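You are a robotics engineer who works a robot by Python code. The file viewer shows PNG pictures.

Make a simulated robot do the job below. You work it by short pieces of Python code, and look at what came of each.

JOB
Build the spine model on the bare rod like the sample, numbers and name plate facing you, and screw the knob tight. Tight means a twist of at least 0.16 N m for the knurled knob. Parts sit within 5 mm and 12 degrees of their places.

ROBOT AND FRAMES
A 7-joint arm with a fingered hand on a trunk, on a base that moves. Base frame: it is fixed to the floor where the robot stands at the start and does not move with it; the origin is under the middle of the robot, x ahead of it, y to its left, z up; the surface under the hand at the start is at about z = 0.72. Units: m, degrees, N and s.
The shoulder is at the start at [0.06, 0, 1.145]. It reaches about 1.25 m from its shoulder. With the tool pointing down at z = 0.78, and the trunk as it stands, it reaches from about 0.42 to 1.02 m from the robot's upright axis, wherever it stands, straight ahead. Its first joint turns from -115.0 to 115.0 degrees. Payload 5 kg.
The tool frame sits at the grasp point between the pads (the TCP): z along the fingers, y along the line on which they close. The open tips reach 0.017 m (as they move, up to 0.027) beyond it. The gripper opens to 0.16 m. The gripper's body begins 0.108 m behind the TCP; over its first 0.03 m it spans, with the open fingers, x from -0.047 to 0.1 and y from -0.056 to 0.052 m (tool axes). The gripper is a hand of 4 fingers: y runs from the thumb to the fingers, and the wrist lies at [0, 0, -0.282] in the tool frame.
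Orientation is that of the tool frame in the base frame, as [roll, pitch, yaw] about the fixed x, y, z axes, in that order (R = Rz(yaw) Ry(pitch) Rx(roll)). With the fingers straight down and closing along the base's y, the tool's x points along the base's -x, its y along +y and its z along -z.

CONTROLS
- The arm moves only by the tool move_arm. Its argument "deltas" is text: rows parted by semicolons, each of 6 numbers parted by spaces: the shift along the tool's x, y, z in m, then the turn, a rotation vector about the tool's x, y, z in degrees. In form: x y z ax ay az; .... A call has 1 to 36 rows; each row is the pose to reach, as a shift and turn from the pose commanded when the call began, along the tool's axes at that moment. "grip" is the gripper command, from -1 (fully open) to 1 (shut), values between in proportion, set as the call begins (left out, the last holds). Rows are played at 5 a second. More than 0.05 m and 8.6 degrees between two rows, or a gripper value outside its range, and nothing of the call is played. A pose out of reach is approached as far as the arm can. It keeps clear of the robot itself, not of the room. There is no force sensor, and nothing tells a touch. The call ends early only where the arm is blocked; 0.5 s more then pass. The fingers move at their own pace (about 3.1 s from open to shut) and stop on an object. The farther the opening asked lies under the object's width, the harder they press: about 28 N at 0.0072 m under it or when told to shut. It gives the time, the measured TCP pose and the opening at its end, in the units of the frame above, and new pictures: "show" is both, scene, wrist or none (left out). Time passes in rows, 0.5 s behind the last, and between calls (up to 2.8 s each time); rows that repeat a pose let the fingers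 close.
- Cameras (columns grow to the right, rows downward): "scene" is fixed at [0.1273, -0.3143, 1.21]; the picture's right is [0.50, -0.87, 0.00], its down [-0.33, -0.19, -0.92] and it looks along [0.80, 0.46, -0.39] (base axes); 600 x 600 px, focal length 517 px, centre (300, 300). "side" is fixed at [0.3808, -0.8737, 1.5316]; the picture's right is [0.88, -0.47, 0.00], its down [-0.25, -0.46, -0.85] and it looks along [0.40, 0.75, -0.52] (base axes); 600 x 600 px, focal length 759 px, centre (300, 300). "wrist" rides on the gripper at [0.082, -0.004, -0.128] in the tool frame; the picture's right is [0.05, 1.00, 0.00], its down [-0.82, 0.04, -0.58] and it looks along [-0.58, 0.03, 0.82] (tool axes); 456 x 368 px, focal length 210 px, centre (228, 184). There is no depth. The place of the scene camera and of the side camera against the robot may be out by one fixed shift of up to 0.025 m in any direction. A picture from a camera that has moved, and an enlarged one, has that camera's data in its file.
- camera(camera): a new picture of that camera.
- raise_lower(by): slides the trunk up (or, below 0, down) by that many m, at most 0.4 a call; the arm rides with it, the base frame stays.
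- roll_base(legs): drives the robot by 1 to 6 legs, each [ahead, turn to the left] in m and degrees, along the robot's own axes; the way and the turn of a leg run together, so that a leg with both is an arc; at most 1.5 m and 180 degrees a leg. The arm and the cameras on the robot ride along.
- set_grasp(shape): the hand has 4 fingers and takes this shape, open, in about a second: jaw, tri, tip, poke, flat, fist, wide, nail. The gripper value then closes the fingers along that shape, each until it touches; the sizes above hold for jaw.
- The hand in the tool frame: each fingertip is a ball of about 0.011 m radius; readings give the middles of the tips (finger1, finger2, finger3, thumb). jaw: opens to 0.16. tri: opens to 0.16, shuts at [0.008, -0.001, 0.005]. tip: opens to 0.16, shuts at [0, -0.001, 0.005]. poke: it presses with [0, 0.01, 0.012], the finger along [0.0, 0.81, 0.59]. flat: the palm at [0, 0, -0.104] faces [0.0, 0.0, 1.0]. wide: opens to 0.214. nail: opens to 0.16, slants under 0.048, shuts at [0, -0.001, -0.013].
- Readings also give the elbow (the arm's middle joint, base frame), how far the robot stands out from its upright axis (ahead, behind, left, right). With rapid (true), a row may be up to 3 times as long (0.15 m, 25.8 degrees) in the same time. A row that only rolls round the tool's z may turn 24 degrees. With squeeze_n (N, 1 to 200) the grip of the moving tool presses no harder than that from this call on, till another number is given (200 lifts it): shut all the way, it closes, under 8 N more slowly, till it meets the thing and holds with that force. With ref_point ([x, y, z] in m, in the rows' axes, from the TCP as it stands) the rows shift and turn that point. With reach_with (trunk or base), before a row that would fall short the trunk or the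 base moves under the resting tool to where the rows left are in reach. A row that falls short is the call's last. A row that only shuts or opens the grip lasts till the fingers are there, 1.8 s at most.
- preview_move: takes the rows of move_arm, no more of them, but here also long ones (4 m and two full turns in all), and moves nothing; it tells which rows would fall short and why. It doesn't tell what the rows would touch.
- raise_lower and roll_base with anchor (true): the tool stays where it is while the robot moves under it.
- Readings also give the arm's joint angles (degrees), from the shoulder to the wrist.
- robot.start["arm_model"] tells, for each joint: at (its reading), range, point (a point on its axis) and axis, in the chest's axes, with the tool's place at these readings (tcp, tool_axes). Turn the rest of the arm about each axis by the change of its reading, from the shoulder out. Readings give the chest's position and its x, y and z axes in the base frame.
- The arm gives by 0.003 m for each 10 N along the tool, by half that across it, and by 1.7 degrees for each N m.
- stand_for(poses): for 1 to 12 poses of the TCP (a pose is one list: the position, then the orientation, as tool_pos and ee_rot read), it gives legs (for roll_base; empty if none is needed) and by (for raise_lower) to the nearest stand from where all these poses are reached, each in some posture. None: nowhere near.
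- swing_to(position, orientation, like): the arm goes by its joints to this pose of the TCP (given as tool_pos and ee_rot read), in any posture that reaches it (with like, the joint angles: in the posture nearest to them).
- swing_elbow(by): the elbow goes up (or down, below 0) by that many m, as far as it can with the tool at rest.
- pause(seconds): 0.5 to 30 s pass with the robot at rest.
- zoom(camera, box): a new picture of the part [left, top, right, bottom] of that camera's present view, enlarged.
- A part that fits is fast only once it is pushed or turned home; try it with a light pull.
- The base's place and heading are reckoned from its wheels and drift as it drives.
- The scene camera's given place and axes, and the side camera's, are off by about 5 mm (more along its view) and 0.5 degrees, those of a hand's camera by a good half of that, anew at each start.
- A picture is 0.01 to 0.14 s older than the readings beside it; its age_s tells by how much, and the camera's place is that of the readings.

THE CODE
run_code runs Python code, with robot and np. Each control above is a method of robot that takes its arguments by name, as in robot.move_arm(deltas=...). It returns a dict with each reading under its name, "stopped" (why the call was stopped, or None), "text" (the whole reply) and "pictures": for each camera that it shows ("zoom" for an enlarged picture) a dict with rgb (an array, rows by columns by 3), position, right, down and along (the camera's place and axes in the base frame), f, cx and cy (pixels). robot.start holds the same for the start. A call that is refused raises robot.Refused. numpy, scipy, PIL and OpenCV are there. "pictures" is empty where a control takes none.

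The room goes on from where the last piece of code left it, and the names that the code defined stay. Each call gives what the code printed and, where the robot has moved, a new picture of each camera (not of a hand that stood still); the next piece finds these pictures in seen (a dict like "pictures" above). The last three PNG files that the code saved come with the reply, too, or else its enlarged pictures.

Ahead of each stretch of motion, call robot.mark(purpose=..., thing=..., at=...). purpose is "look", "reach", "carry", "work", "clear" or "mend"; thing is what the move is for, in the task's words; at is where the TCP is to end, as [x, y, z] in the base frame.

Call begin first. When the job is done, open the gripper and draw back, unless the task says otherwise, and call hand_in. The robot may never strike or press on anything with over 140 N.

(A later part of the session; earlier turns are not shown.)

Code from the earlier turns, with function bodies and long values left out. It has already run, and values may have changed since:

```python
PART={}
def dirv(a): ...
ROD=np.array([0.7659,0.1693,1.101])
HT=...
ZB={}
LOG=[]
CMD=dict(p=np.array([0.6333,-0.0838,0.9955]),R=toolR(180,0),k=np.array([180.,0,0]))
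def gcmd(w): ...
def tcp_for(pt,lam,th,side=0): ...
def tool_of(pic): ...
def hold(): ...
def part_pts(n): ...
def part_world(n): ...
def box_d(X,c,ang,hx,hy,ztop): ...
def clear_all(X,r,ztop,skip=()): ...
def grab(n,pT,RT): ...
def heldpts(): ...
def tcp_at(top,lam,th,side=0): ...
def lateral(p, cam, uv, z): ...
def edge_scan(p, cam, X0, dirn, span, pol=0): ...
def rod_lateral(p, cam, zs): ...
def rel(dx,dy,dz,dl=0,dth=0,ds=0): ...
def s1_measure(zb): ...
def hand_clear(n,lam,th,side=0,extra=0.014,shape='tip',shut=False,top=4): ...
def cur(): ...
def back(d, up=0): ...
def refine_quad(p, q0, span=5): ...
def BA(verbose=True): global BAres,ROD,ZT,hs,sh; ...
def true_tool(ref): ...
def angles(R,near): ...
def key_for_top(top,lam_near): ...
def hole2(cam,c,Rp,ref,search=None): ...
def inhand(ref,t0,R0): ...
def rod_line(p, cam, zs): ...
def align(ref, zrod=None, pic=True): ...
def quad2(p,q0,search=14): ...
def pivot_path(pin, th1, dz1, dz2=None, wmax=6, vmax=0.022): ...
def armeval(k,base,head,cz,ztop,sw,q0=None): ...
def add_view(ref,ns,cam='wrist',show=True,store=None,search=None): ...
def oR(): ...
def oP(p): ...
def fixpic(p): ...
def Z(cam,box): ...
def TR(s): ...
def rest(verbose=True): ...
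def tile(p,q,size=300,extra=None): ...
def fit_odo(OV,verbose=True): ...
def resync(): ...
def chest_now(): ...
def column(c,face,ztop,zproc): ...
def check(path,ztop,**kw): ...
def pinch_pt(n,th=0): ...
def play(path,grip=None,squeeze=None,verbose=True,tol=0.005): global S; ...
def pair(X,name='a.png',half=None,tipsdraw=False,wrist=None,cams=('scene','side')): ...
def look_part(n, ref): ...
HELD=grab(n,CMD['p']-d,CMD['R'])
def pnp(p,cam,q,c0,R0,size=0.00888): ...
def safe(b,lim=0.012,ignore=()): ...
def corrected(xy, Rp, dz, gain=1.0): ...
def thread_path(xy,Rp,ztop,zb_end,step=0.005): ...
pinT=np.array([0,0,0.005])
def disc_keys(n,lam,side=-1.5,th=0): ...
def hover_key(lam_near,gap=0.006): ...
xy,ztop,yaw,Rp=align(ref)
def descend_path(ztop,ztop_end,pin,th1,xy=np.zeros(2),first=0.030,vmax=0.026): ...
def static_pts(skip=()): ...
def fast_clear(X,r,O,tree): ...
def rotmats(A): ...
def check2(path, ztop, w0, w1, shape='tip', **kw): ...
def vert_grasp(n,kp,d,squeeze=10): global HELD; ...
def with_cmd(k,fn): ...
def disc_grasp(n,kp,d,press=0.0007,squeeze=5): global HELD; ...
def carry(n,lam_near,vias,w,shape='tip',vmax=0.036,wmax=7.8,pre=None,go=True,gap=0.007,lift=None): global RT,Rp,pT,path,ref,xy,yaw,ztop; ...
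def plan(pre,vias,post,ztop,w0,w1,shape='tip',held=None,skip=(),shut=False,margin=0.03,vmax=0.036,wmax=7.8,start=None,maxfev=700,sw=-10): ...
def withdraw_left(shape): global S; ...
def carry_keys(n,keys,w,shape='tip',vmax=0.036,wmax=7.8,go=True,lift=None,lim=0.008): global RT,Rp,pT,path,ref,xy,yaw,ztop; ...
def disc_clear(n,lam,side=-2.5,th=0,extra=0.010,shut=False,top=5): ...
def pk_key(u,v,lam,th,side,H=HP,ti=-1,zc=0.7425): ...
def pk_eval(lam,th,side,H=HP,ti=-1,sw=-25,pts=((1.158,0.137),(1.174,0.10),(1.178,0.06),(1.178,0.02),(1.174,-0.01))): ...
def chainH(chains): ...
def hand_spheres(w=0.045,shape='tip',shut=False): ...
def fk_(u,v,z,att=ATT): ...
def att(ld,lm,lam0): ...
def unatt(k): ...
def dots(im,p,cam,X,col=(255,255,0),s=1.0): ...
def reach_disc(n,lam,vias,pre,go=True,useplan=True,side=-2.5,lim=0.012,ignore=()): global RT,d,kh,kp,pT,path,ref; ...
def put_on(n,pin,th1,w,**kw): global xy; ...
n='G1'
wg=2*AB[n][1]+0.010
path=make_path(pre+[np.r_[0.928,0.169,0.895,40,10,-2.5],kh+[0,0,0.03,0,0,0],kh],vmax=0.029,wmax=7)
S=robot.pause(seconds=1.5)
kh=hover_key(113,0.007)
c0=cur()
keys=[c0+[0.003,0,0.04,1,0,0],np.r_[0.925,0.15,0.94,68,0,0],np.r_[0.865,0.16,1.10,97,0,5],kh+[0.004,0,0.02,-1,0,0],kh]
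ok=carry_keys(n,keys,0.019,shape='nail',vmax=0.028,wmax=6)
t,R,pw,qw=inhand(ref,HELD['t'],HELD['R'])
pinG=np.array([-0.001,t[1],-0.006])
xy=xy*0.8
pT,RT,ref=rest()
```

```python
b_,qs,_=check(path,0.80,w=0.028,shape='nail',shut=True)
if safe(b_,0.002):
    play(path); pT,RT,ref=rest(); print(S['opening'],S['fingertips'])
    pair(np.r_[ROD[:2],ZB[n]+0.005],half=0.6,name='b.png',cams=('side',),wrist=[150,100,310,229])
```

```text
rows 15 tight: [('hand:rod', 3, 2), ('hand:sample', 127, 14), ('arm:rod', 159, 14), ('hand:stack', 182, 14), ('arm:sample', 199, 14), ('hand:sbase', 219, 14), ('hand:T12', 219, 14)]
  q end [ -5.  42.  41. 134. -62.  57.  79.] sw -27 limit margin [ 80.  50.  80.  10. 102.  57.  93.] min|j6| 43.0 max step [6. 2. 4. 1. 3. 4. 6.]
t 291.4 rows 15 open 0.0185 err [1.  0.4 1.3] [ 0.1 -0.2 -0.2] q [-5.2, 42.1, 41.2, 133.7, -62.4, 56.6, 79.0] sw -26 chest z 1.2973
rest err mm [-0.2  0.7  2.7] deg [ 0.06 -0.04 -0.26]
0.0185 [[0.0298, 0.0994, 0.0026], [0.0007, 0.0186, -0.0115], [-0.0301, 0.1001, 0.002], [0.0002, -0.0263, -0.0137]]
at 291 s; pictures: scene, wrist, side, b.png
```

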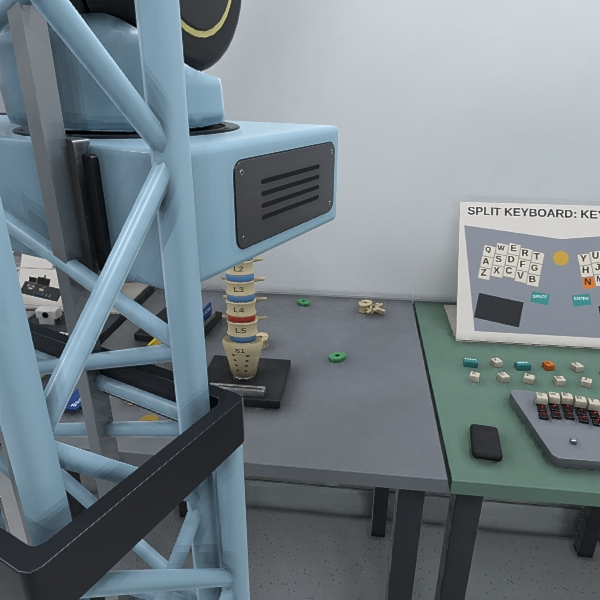

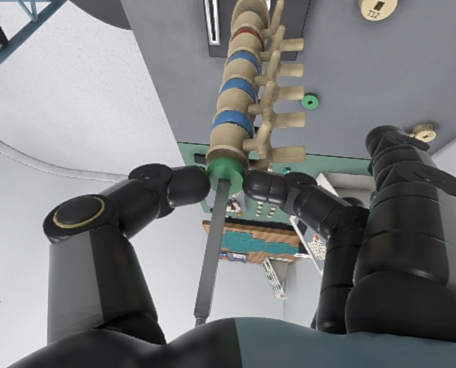

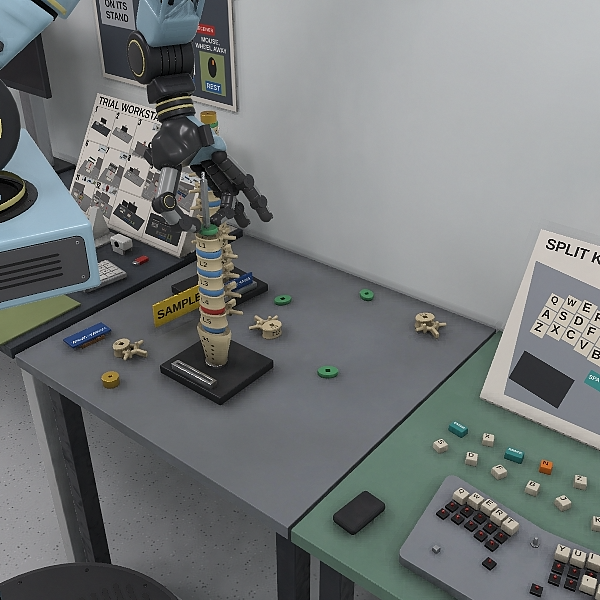

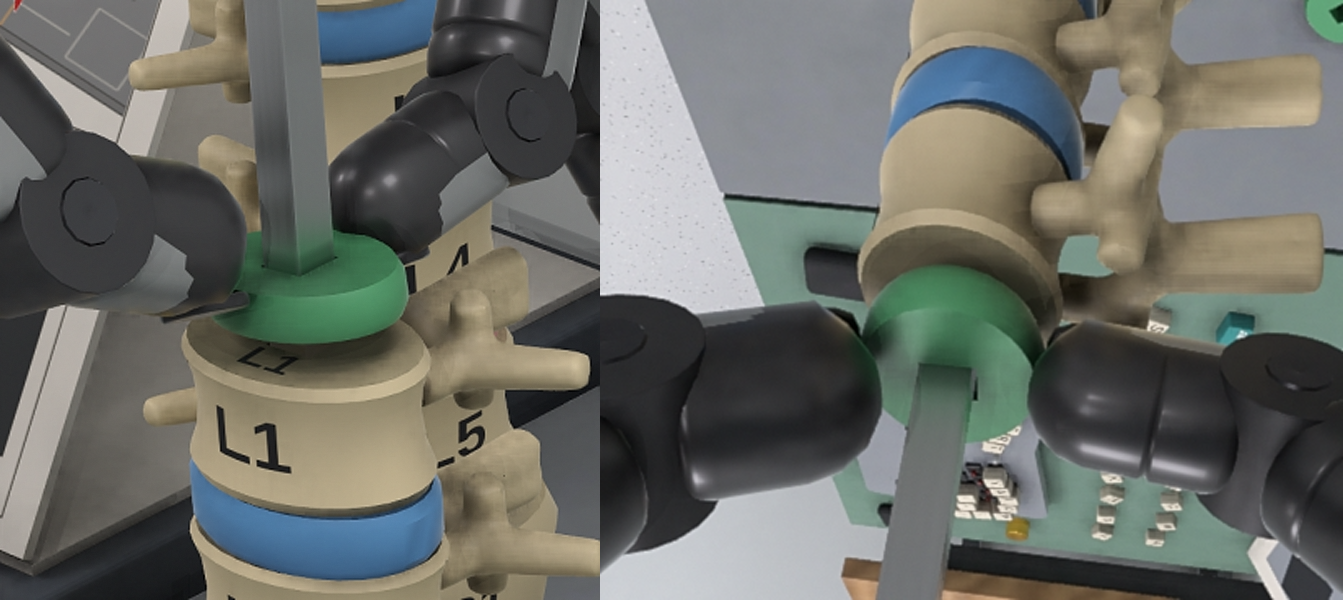

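```python
robot.mark(purpose='clear',thing='green disc',at=[float(v) for v in CMD['p']+dirv(113)*0.05+[0,0,0.045]])
play(hold(),grip=gcmd(0.038))
withdraw_left('tip')
n='T12'; zt=ZB[n]; lam=PART[n]['a']+180
for th in (0,4,8): print(th,hand_clear(n,lam,th,-2.5,extra=0.012,top=5),hand_clear(n,lam,th,-2.5,shut=True))
th=4; kp=tcp_for(pinch_pt(n,th),lam,th,-2.5); kh=kp+[0,0,0.032,0,0,0]; c0=cur(); print(c0,kh)
vias=[np.r_[0.83,0.25,1.04,108,20,3],np.r_[0.925,0.235,0.93,102,8,-1]]
path=plan([],vias,[kh+[0,0,0.03,0,0,0],kh],zt,0.16,0.054,skip=(n,),vmax=0.032)
b_,qs,P=check2(path,zt,0.16,0.054,skip=(n,)); print(np.c_[path,qs[-len(path):,4:]].round(3))
```

```text
t 293.0 rows 1 open 0.0377 err [1.2 0.3 1.1] [ 0.1 -0.2 -0.1] q [-5.1, 42.0, 41.2, 133.7, -62.5, 56.5, 79.0] sw -26 chest z 1.2973
t 294.5 rows 5 open 0.0377 err [ 1.3 -0.6  0.9] [-0.2 -0.1  0.2] q [-3.7, 37.9, 48.4, 132.5, -53.9, 57.9, 74.4] sw -27 chest z 1.2937
0 [('stand', 16), ('stack', 17), ('table', 22), ('G3', 44), ('sample', 59)] [('stand', 15), ('table', 15), ('stack', 17), ('G3', 31)]
4 [('stand', 16), ('stack', 21), ('table', 22), ('G3', 42), ('sample', 49)] [('table', 13), ('stand', 16), ('stack', 21), ('G3', 29)]
8 [('stand', 16), ('table', 22), ('stack', 23), ('G3', 39), ('sample', 41)] [('table', 11), ('stand', 16), ('stack', 23), ('G3', 28)]
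[  0.7487   0.2164   1.0436 112.1256  23.       8.3044] [  0.9035   0.2286   0.7729 100.361    4.      -2.5   ]
vias [[0.852, 0.246, 1.068, 105.855, 15.309], [0.944, 0.247, 0.904, 99.989, 5.73]] cost 24.3
rows 17 tight: [('hand:stack', 14, 14), ('hand:sample', 27, 7), ('hand:rod', 33, 3), ('hand:table', 34, 16), ('hand:stand', 37, 16), ('hand:G3', 64, 16)]
  q end [ -5.  64.  25. 116. -90.  27.  95.] sw -25 margin [107.  55.  97.  15.  74.  57.  77.] max step [2. 3. 3. 3. 6. 4. 6.]
[[  0.759   0.22    1.049 111.506  22.283   7.762 -51.699  56.407  66.686]
 [  0.78    0.227   1.058 110.218  20.785   6.635 -51.699  56.407  66.686]
 [  0.808   0.237   1.064 108.53   18.78    5.175 -52.129  54.587  65.163]
 [  0.837   0.244   1.067 106.757  16.549   3.697 -53.929  52.16   65.319]
 [  0.867   0.246   1.063 104.923  13.973   2.361 -56.111  49.707  66.133]
 [  0.89    0.246   1.044 103.489  11.924   1.509 -58.438  47.257  67.235]
 [  0.907   0.247   1.019 102.384  10.31    0.903 -58.438  47.257  67.235]
 [  0.921   0.247   0.992 101.488   8.936   0.404 -60.888  44.782  68.56 ]
 [  0.932   0.247   0.964 100.767   7.727  -0.047 -63.533  42.226  70.176]
 [  0.941   0.247   0.935 100.235   6.66   -0.491 -66.613  39.46   72.368]
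 [  0.944   0.247   0.905  99.989   5.756  -0.981 -70.849  35.913  76.266]
 [  0.937   0.243   0.876 100.06    5.03   -1.549 -76.089  32.17   81.65 ]
 [  0.922   0.237   0.85  100.196   4.477  -2.041 -76.089  32.17   81.65 ]
 [  0.908   0.231   0.824 100.321   4.102  -2.398 -82.063  28.962  87.803]
 [  0.904   0.229   0.799 100.361   4.     -2.5   -86.365  27.422  91.915]
 [  0.904   0.229   0.782 100.361   4.     -2.5   -88.538  26.874  93.811]
 [  0.904   0.229   0.773 100.361   4.     -2.5   -89.608  26.641  94.731]]
at 295 s; pictures: scene, wrist, side
```

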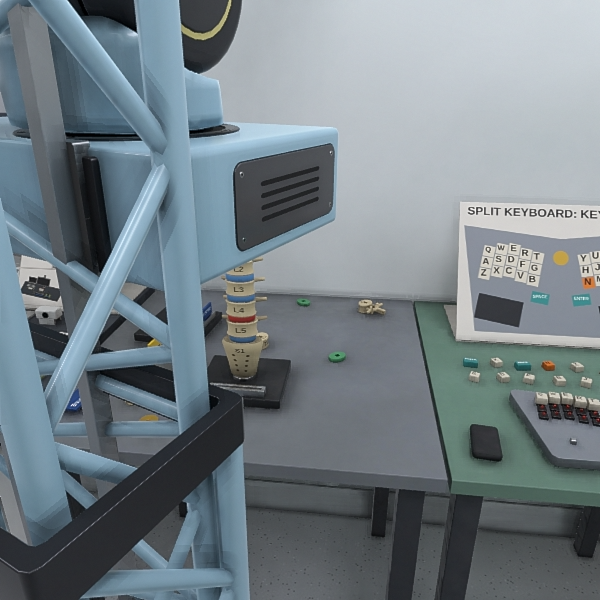

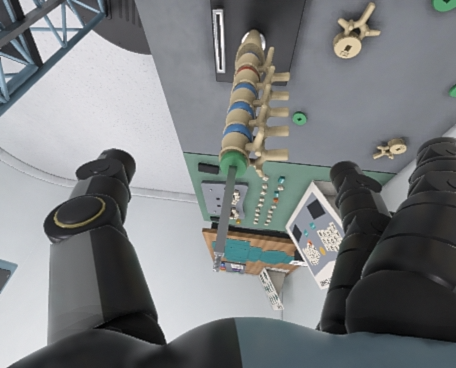

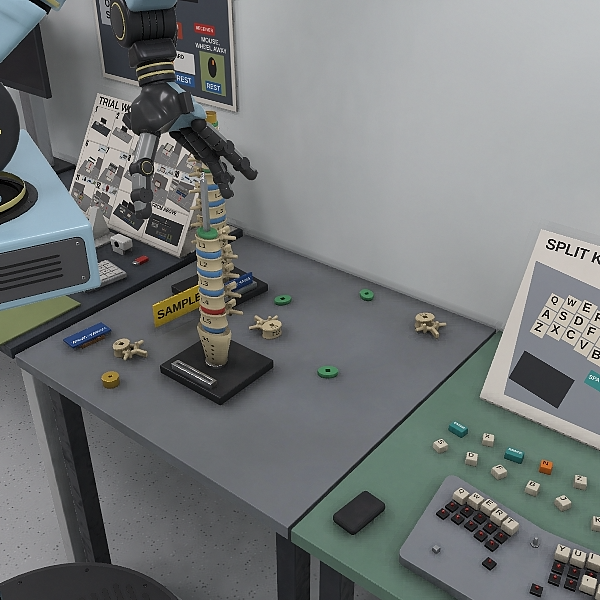

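```python
if safe(b_,0.012):
    robot.mark(purpose='reach',thing='vertebra T12',at=[float(v) for v in kp[:3]])
    play(path,grip=gcmd(0.054),squeeze=10); pT,RT,ref=rest(); d=look_part(n,ref)
    if np.linalg.norm(d)<0.005:
        ok,ref=vert_grasp(n,kp,d); print(ok,S['opening'])
```

```text
t 299.2 rows 17 open 0.0535 err [ 0.5 -2.7 -1. ] [-0.   0.2 -0.3] q [-4.6, 64.3, 25.1, 115.5, -89.3, 26.6, 94.4] sw -25 chest z 1.2964
rest err mm [-0.7 -0.9  0.3] deg [-0.04  0.43 -0.23]
look T12 shift mm [1.  2.7 0. ] yaw diff -0.2 pnp z -1.2 fit 0.14
t 300.6 rows 5 open 0.0535 err [ 0.5 -0.3 -0.1] [ 0.1  0.2 -0.4] q [-5.8, 67.9, 24.0, 113.1, -92.6, 26.4, 97.4] sw -25 chest z 1.2965
t 302.1 rows 1 open 0.0364 err [ 0.5 -0.2 -0. ] [-0.   0.2 -0.3] q [-5.8, 67.9, 24.0, 113.2, -92.7, 26.3, 97.4] sw -25 chest z 1.2964
rest err mm [-1.   0.   0.5] deg [-0.11  0.3  -0.36]
[[0.0306, 0.1099, -0.0031], [-0.0004, 0.0276, 0.0066], [-0.03, 0.1113, -0.0034], [0.0007, -0.0324, 0.0036]]
expected [-0.4 -0.3 -0.6]
in hand t mm [-3.37 -0.23 -0.22] px [  3.1 -23. ] turned by [-0.5 -0.5 -0.4] fit 0.07
True 0.0364
at 302 s; pictures: scene, wrist, side, 661_zoom.png, 665_zoom.png
```

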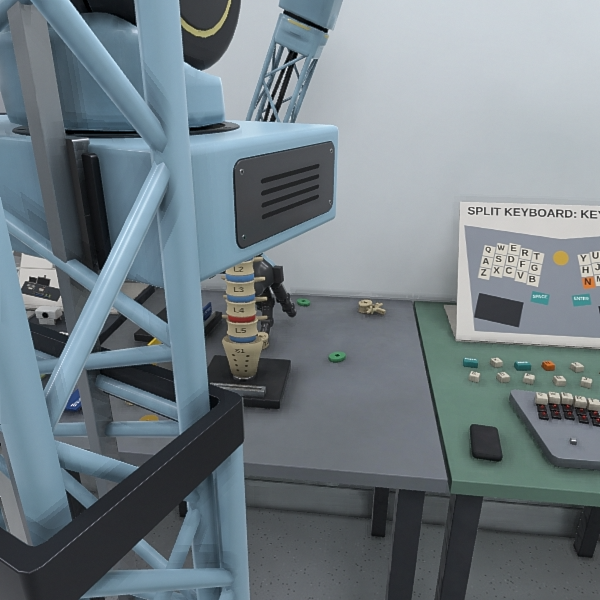

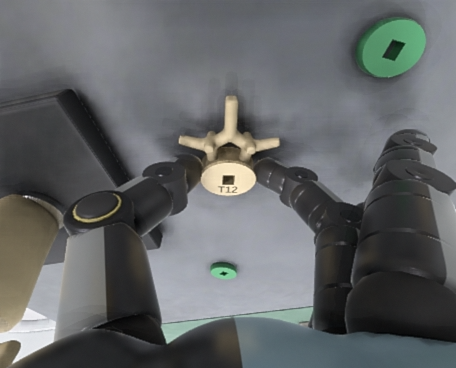

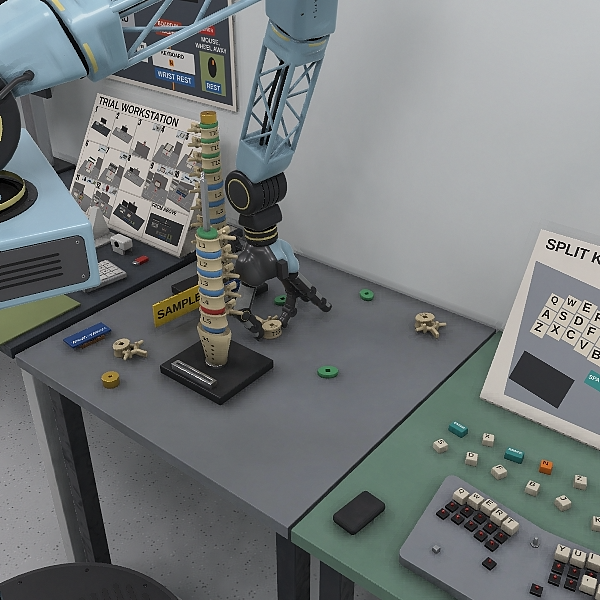

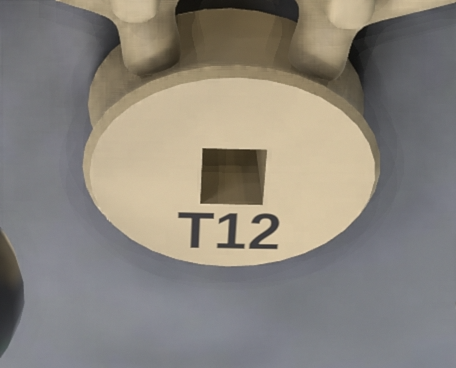

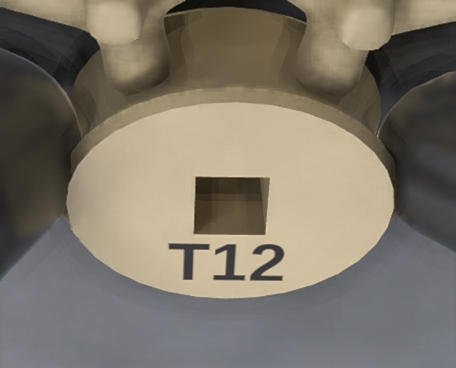

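```python
_look_part=look_part
def look_part(n,ref):
    d=_look_part(n,ref); e=(0.5*(tool_of(ref)[0]+TR(S)[0])-CMD['p'])*[1,1,0]
    return d+0.6*e
kh=hover_key(23,0.007); c0=cur(); print(kh)
keys=[c0+[0.006,0.001,0.04,-2,0,0],np.r_[0.925,0.222,0.93,72,4,-2.5],np.r_[0.86,0.2,1.115,42,4,-2.5],kh+[0.004,0.001,0.018,2,0,0],kh]
robot.mark(purpose='carry',thing='vertebra T12 to the rod',at=[float(v) for v in kh[:3]])
print(carry_keys(n,keys,0.037,lim=0.014))
```

```text
[ 0.768   0.1695  1.1302 22.6499  3.5284 -1.983 ]
rows 17 tight: [('part:rod', 1, 16), ('part:table', 6, 0), ('hand:table', 9, 0), ('hand:rod', 20, 16), ('hand:stack', 24, 0), ('hand:stand', 28, 0)]
  q end [ 21.  16.  52. 138. -23.  38. 116.] sw -13 margin [89. 32. 93.  9. 71. 71. 56.] max step [3. 5. 2. 4. 6. 2. 3.]
t 306.0 rows 17 open 0.0358 err [1.8 0.5 0.8] [0.  0.2 0.2] q [21.1, 15.4, 52.2, 137.9, -22.1, 38.8, 115.9] sw -13 chest z 1.2956
rest err mm [-0.5  2.7  1.7] deg [-0.04  0.38  0.06]
in hand t mm [-3.5   0.57 -0.05] px [  9.6 -22.7] turned by [0.5 0.1 0.4] fit 0.15
side -0.06 wrist -1.26 rod -0.75 (1.52) -> offset mm [0.35 0.78] top z 1.1324 | by readings [-0.12  1.38] 1.1322 | yaw -0.3 up [ 0.4 -0.4]
True
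at 306 s; pictures: scene, wrist, side, t.png
```

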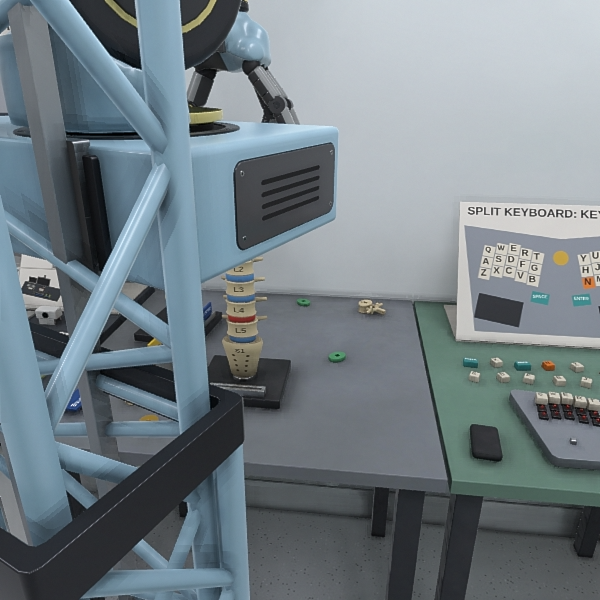

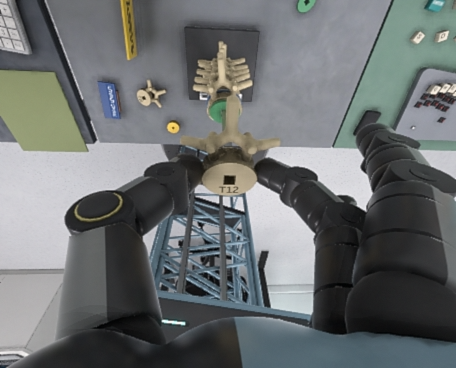

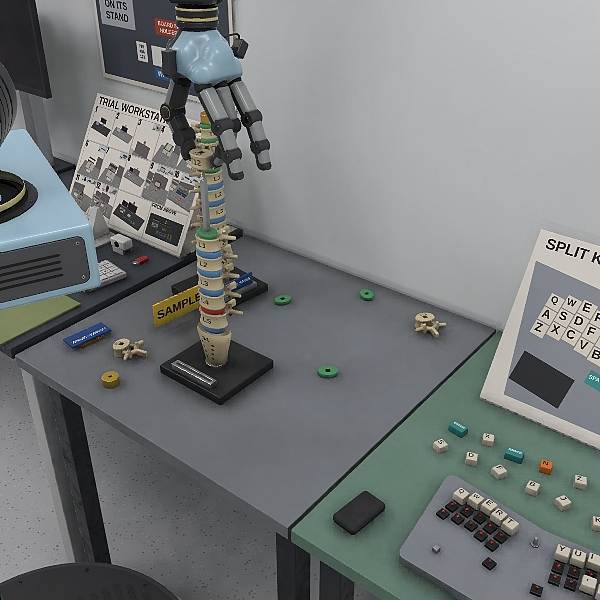

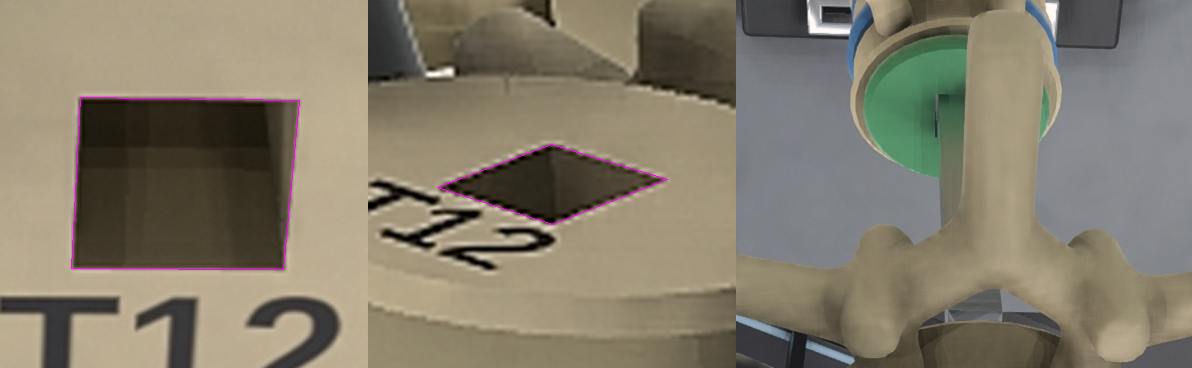

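```python
robot.mark(purpose='carry',thing='vertebra T12 down the rod',at=[float(ROD[0]),float(ROD[1]),float(ZB[n]+0.02)])
print(put_on(n,pinT,None,0.037,extra=0.001))
pT,RT,ref=rest(); print(S['opening'],S['fingertips'])
pair(np.r_[ROD[:2],ZB[n]+0.005],half=0.6,name='b.png',cams=('side',),wrist=[150,100,310,229])
zt=ZB['G2']
for g in ('G2','G3','G4'):
    for lam in (PART[g]['a']-90,PART[g]['a']+90): print(g,round(lam),disc_clear(g,lam,top=4),disc_clear(g,lam,shut=True,top=4))
```

```text
lag [0.7 1.6]
rows 14 tight: [('hand:rod', 12, 4), ('hand:sample', 168, 13), ('arm:rod', 191, 13), ('hand:stack', 198, 13), ('hand:stand', 257, 13), ('hand:sign', 264, 13), ('hand:table', 284, 13)]
  q end [  4.  28.  35. 140. -44.  26. 136.] sw -16 limit margin [ 91.  33.  95.   7. 120.  76.  36.] min|j6| 26.0 max step [2. 2. 3. 0. 3. 2. 3.]
t 309.2 rows 14 open 0.0358 err [ 1.2 -0.8  0.4] [ 0.1  0.  -0.2] q [4.2, 28.0, 34.6, 140.4, -43.5, 26.1, 135.9] sw -15 chest z 1.2957
True
rest err mm [-0.6  0.3  1.6] deg [ 0.15  0.1  -0.17]
0.0358 [[0.0303, 0.0947, 0.0043], [-0.0004, 0.0276, 0.0066], [-0.0308, 0.0951, 0.0046], [0.0004, -0.0315, 0.0039]]
G2 -24 [('table', -1), ('stack', 80), ('stand', 83), ('rod', 126)] [('table', -8), ('stack', 80), ('stand', 82), ('rod', 126)]
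G2 156 [('table', -1), ('stack', 42), ('stand', 79), ('rod', 86)] [('table', -8), ('stack', 42), ('stand', 71), ('rod', 86)]
G3 1 [('sbase', -8), ('table', -1), ('sample', 36), ('wall', 77)] [('sbase', -9), ('table', -8), ('sample', 36), ('wall', 77)]
G3 181 [('sbase', -13), ('table', -1), ('sample', 28), ('sign', 86)] [('sbase', -18), ('table', -8), ('sample', 28), ('sign', 86)]
G4 76 [('wall', -70), ('table', -1), ('T11', 76), ('G3', 80)] [('wall', -54), ('table', -8), ('T11', 73), ('G3', 82)]
G4 256 [('wall', -18), ('table', -1), ('G3', 20), ('sbase', 68)] [('wall', -18), ('table', -8), ('G3', 39), ('sbase', 86)]
at 309 s; pictures: scene, wrist, side, b.png
```

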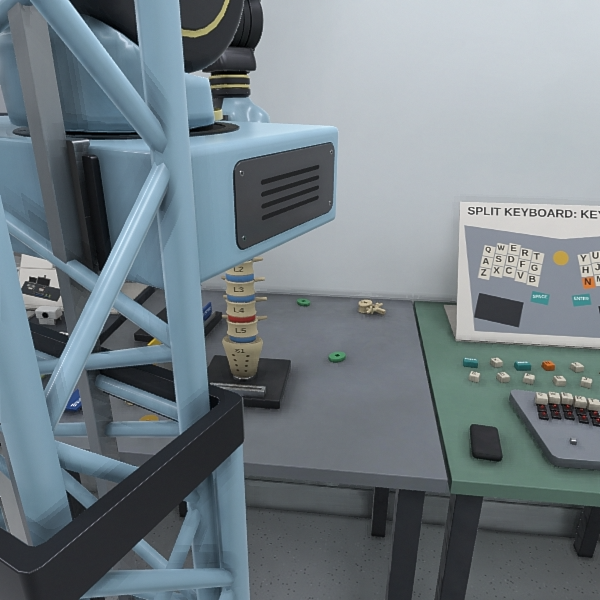

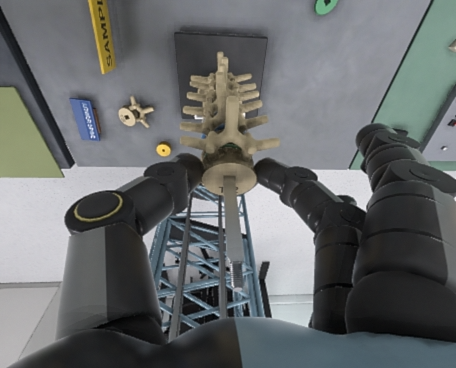

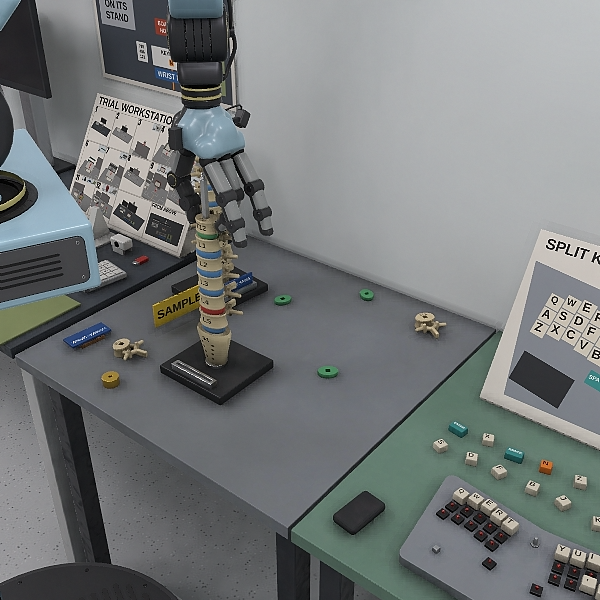

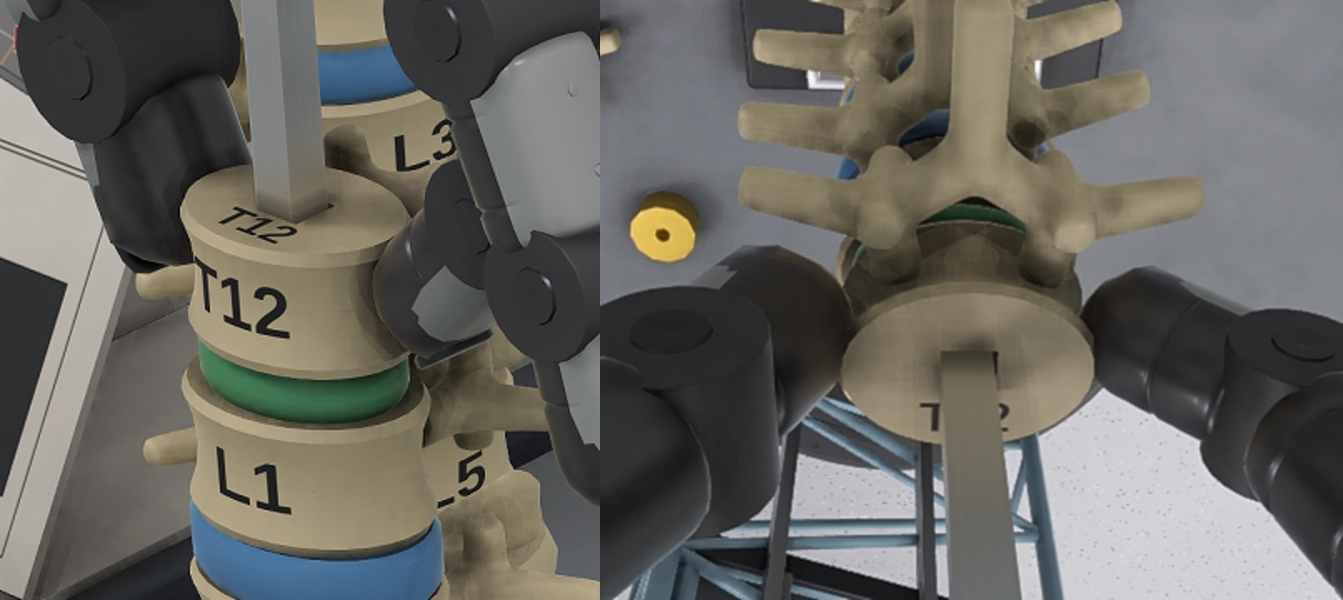

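```python
robot.mark(purpose='clear',thing='vertebra T12',at=[float(v) for v in CMD['p']+dirv(23)*0.06+[0,0,0.02]])
S=robot.set_grasp(shape='nail'); LOG.append(S)
n='G2'; zt=ZB[n]; lam=PART[n]['a']+90
c0=cur(); pre=[np.r_[c0[:3]+dirv(23)*0.045+[0,0,0.015],c0[3:]]]
vias=[np.r_[0.95,0.14,0.97,80,2,-2.5]]
reach_disc(n,lam,vias,pre,go=False); print(path.round(3))
```

```text
vias [[0.956, 0.14, 0.97, 80.047, 1.914]] cost 35.3
rows 23 tight: [('hand:rod', 25, 0), ('hand:table', 25, 22), ('hand:stack', 27, 6), ('hand:stand', 86, 22), ('hand:G3', 112, 22), ('arm:stack', 118, 22)]
  q end [ 23.  70.  32. 116. -97.  28.  21.] sw -34 margin [ 87.  46. 106.   6.  67.  78.  36.] max step [2. 3. 2. 4. 4. 3. 7.]
[[  0.78    0.176   1.028  22.955   3.315  -2.546]
 [  0.804   0.186   1.037  22.955   3.315  -2.546]
 [  0.839   0.185   1.035  25.339   3.257  -2.543]
 [  0.871   0.18    1.028  32.356   3.086  -2.535]
 [  0.895   0.174   1.02   40.001   2.899  -2.527]
 [  0.914   0.167   1.011  47.646   2.712  -2.52 ]
 [  0.93    0.161   1.003  55.291   2.525  -2.513]
 [  0.942   0.155   0.993  62.935   2.337  -2.507]
 [  0.951   0.148   0.984  70.58    2.149  -2.503]
 [  0.956   0.142   0.973  78.224   1.96   -2.5  ]
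 [  0.956   0.135   0.961  85.869   1.769  -2.5  ]
 [  0.955   0.128   0.949  93.513   1.577  -2.5  ]
 [  0.953   0.121   0.937 101.158   1.384  -2.5  ]
 [  0.952   0.113   0.925 108.802   1.19   -2.5  ]
 [  0.949   0.106   0.912 116.447   0.996  -2.5  ]
 [  0.947   0.098   0.898 124.091   0.802  -2.5  ]
 [  0.944   0.091   0.882 131.735   0.607  -2.5  ]
 [  0.942   0.083   0.863 139.38    0.413  -2.5  ]
 [  0.939   0.076   0.839 147.024   0.218  -2.5  ]
 [  0.936   0.069   0.806 153.625   0.049  -2.5  ]
 [  0.936   0.067   0.776 155.54    0.     -2.5  ]
 [  0.936   0.067   0.756 155.54    0.     -2.5  ]
 [  0.936   0.067   0.745 155.54    0.     -2.5  ]]
at 310 s; pictures: scene, wrist, side
```

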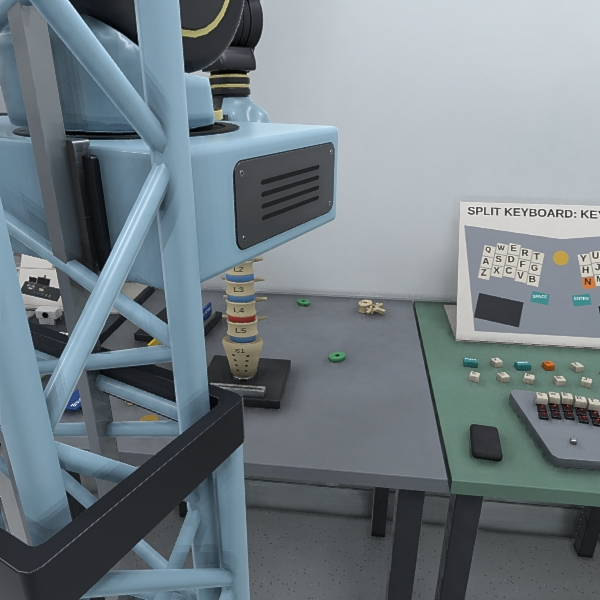

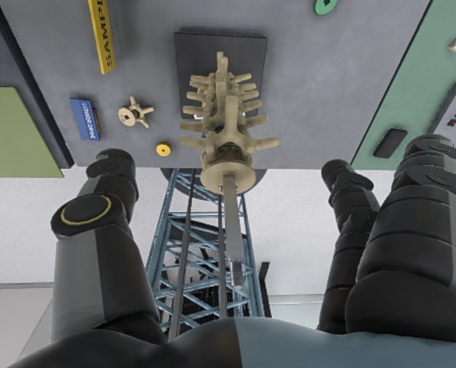

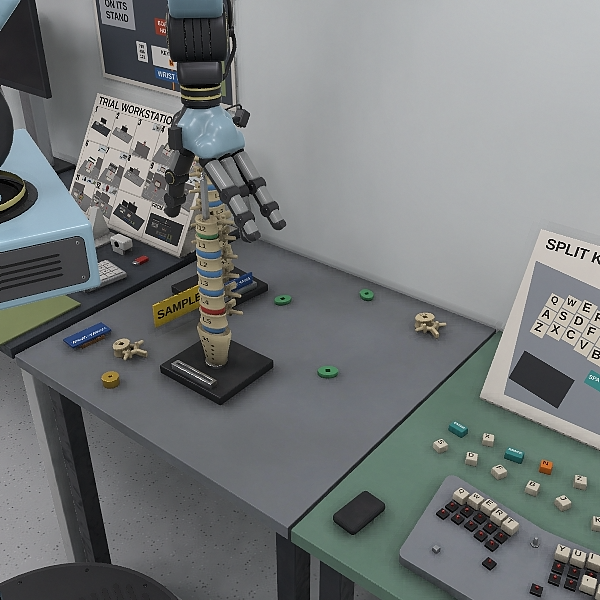

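```python
def green_pick(n):
    global pT,RT,ref,d,t,R
    ref=disc_grasp(n,kp,d); print(S['opening']); c0=cur()
    robot.mark(purpose='carry',thing='green disc to the rod',at=[float(ROD[0]),float(ROD[1]),1.11])
    play(np.array([c0+[0,0,z,0,0,0] for z in (0.003,0.008,0.013)])); pT,RT,ref=rest(); print(S['opening'],S['fingertips'])
    t,R,pw,qw=inhand(ref,HELD['t']+[0,-0.001,0.002],HELD['R']); HELD['t']=t; HELD['R']=R
    pair(pT+RT@t,half=0.4,name='b.png')
robot.mark(purpose='reach',thing='green disc',at=[float(v) for v in kp[:3]])
play(path,grip=gcmd(wg),squeeze=5); pT,RT,ref=rest(); d=look_part(n,ref)
if np.linalg.norm(d)<0.005 and abs(S['opening']-wg)<0.004: green_pick(n)
```

```text
t 315.2 rows 23 open 0.0389 err [-0.5  0.9 -0.8] [ 0.1  0.2 -0.3] q [23.1, 70.6, 31.8, 115.7, -97.1, 27.5, 21.0] sw -34 chest z 1.2958
rest err mm [-0.3 -1.4  1.1] deg [ 0.02  0.15 -0.19]
look G2 shift mm [ 1.1  1.8 -0. ] yaw diff -0.2 pnp z -0.6 fit 0.09
t 316.5 rows 5 open 0.0395 err [ 0.1 -0.7  1.2] [-0.   0.2 -0.3] q [22.5, 73.5, 31.1, 113.6, -99.2, 27.8, 22.3] sw -35 chest z 1.2961
t 317.8 rows 1 open 0.0238 err [ 0.5 -1.   0.9] [-0.   0.1 -0.3] q [22.5, 73.5, 31.1, 113.6, -99.2, 27.8, 22.3] sw -35 chest z 1.2958
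rest err mm [-0.2  0.2  2.4] deg [-0.21  0.31 -0.17]
[[0.0293, 0.1217, -0.0118], [0.0006, 0.0187, -0.012], [-0.0295, 0.1216, -0.0118], [-0.0004, -0.0274, -0.0144]]
expected [ -0.   0. -10.]
in hand t mm [ 0.84 -1.71 -8.46] px [ -7.1 -13.1] turned by [ 0.4 -0.1  0.1] fit 0.12
0.0238
t 318.9 rows 3 open 0.0185 err [-0.7  0.2 -0.4] [ 0.2  0.1 -0.2] q [22.7, 72.2, 31.4, 114.5, -98.5, 27.5, 22.0] sw -34 chest z 1.2958
rest err mm [ 0.4  0.1 -0.2] deg [ 0.05  0.16 -0.16]
0.0185 [[0.0306, 0.1001, 0.0014], [-0.0001, 0.0172, -0.0113], [-0.0299, 0.1, 0.0021], [-0.0003, -0.0252, -0.0145]]
in hand t mm [ 1.28 -2.56 -5.45] px [-14.2 -31.3] turned by [-11.8   0.4   0.4] fit 0.08
at 319 s; pictures: scene, wrist, side, b.png
```

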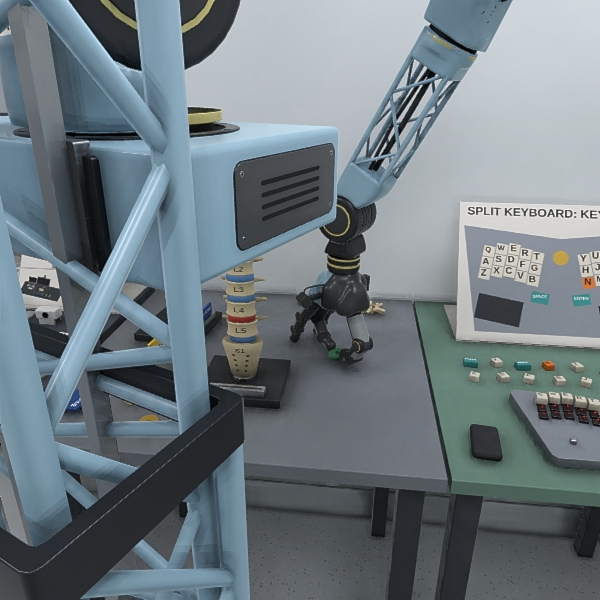

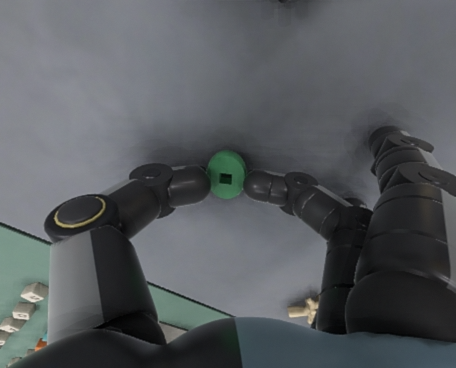

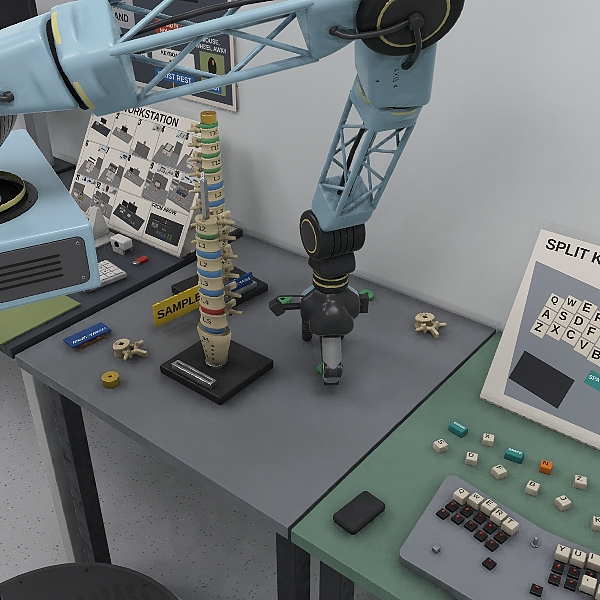

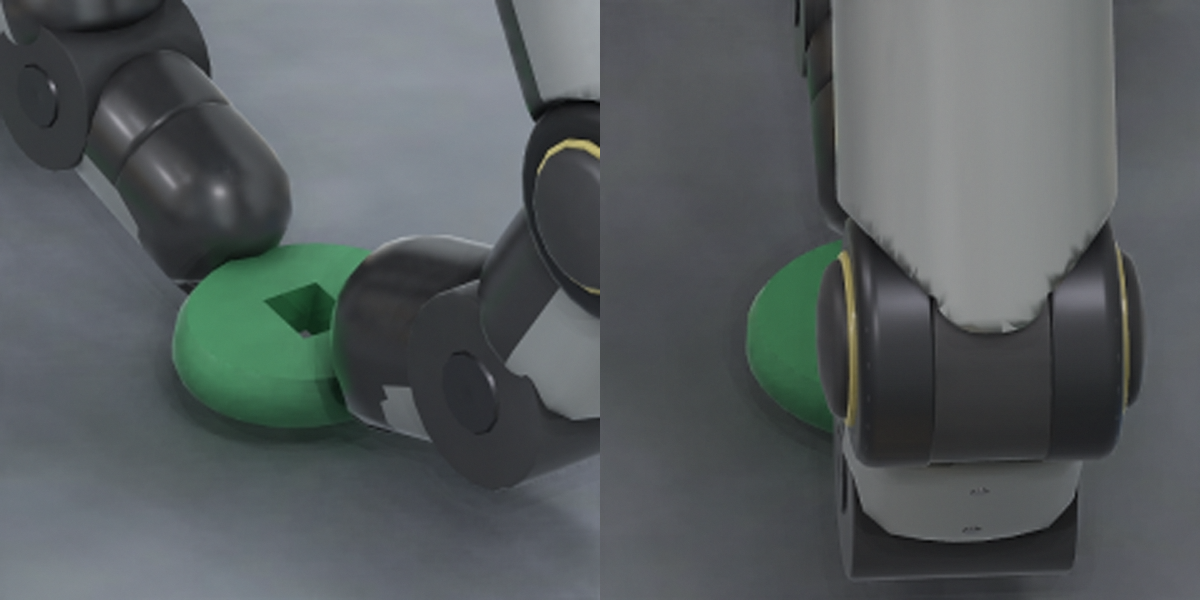

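```python
def green_down(n):
    global xy,ztop,yaw,Rp,pT,RT,ref,path
    t,R,pw,qw=inhand(ref,HELD['t'],HELD['R']); HELD['t']=t
    e=(0.5*(pT+TR(S)[0])-CMD['p'])[:2]; xy=0.85*xy-0.5*e
    robot.mark(purpose='carry',thing='green disc down the rod',at=[float(ROD[0]),float(ROD[1]),float(ZB[n]+0.005)])
    play(thread_path(xy,Rp,ztop,1.096)); pT,RT,ref=rest(); xy,ztop,yaw,Rp=align(ref)
    if np.linalg.norm(xy)>0.0018: print('still off'); return False
    path=descend_path(ztop,ZB[n]+HT[n]+0.002,t,None,xy*0.8)
    b_,qs,_=check(path,0.80,w=0.028,shape='nail',shut=True)
    if not safe(b_,0.001): return False
    play(path); pT,RT,ref=rest(); print(S['opening'])
    pair(np.r_[ROD[:2],ZB[n]+0.005],half=0.6,name='b.png',cams=('side',),wrist=[150,100,310,229]); return True
kh=hover_key(113,0.007); c0=cur(); print(kh)
keys=[c0+[0.002,0,0.04,-1,0,0],np.r_[0.925,0.085,0.95,140,0,1],np.r_[0.85,0.13,1.11,122,0,6],kh+[0.004,-0.001,0.02,1,0,0],kh]
ok=carry_keys(n,keys,0.019,shape='nail',vmax=0.028,wmax=6); print(ok)
if ok and np.linalg.norm(xy)<0.003: print(green_down(n))
```

```text
[  0.7669   0.1679   1.1108 113.5693   0.3079   8.9133]
rows 21 tight: [('part:rod', 1, 20), ('hand:table', 10, 0), ('part:table', 10, 0), ('hand:rod', 13, 20), ('hand:stack', 30, 6), ('part:stack', 77, 20)]
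  q end [ 31.  29.  65. 136. -35.  47.  38.] sw -26 margin [ 77.  46.  79.  11.  66.  65. 134.] max step [2. 3. 3. 2. 4. 2. 3.]
t 323.6 rows 21 open 0.0185 err [ 1.2 -1.1 -0.5] [-0.   0.1 -0. ] q [30.7, 28.7, 64.6, 135.7, -34.9, 46.4, 37.3] sw -26 chest z 1.2964
rest err mm [ 0.  -0.2  0.4] deg [ 0.03  0.02 -0.03]
in hand t mm [ 1.15 -2.4  -5.2 ] px [-12.9 -31.5] turned by [ 0.1 -0.7  0.2] fit 0.12
side -1.41 wrist 0.20 rod 0.15 (3.54) -> offset mm [ 0.62 -2.41] top z 1.1174 | by readings [ 0.4 -0.8] 1.1167 | yaw -0.1 up [-0.2  0.7]
True
in hand t mm [ 1.17 -2.4  -5.23] px [-12.9 -31.5] turned by [ 0.  -0.7  0.2] fit 0.12
t 324.7 rows 4 open 0.0185 err [ 0.6 -0.3 -0.6] [-0.2 -0.1 -0.3] q [29.4, 30.5, 63.3, 136.1, -36.9, 45.3, 39.0] sw -27 chest z 1.2957
rest err mm [-0.1 -0.2  1.8] deg [-0.16  0.14 -0.1 ]
in hand t mm [ 1.14 -2.4  -5.2 ] px [-12.9 -31.4] turned by [-0.2 -0.5  0.2] fit 0.12
side -0.48 wrist 0.28 rod 0.45 (2.31) -> offset mm [ 0.09 -1.14] top z 1.1039 | by readings [0.07 0.95] 1.1047 | yaw -0.0 up [-0.1 -0.1]
rows 10 tight: [('hand:rod', 3, 2), ('hand:sample', 145, 0), ('arm:rod', 190, 9), ('hand:stack', 218, 9), ('hand:sbase', 249, 9), ('hand:sign', 256, 9), ('hand:stand', 263, 9)]
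  q end [ 20.  37.  52. 137. -47.  38.  47.] sw -28 limit margin [ 83.  48.  84.  10. 117.  70. 125.] min|j6| 38.0 max step [2. 1. 2. 0. 2. 1. 2.]
t 327.0 rows 10 open 0.0185 err [ 1.2 -0.5  0. ] [-0.2  0.  -0.3] q [20.1, 36.8, 52.1, 136.9, -47.2, 38.6, 47.1] sw -28 chest z 1.2957
rest err mm [ 0.2 -0.1  0.3] deg [-0.17  0.21 -0.11]
0.0185
True
at 327 s; pictures: scene, wrist, side, t.png, b.png
```

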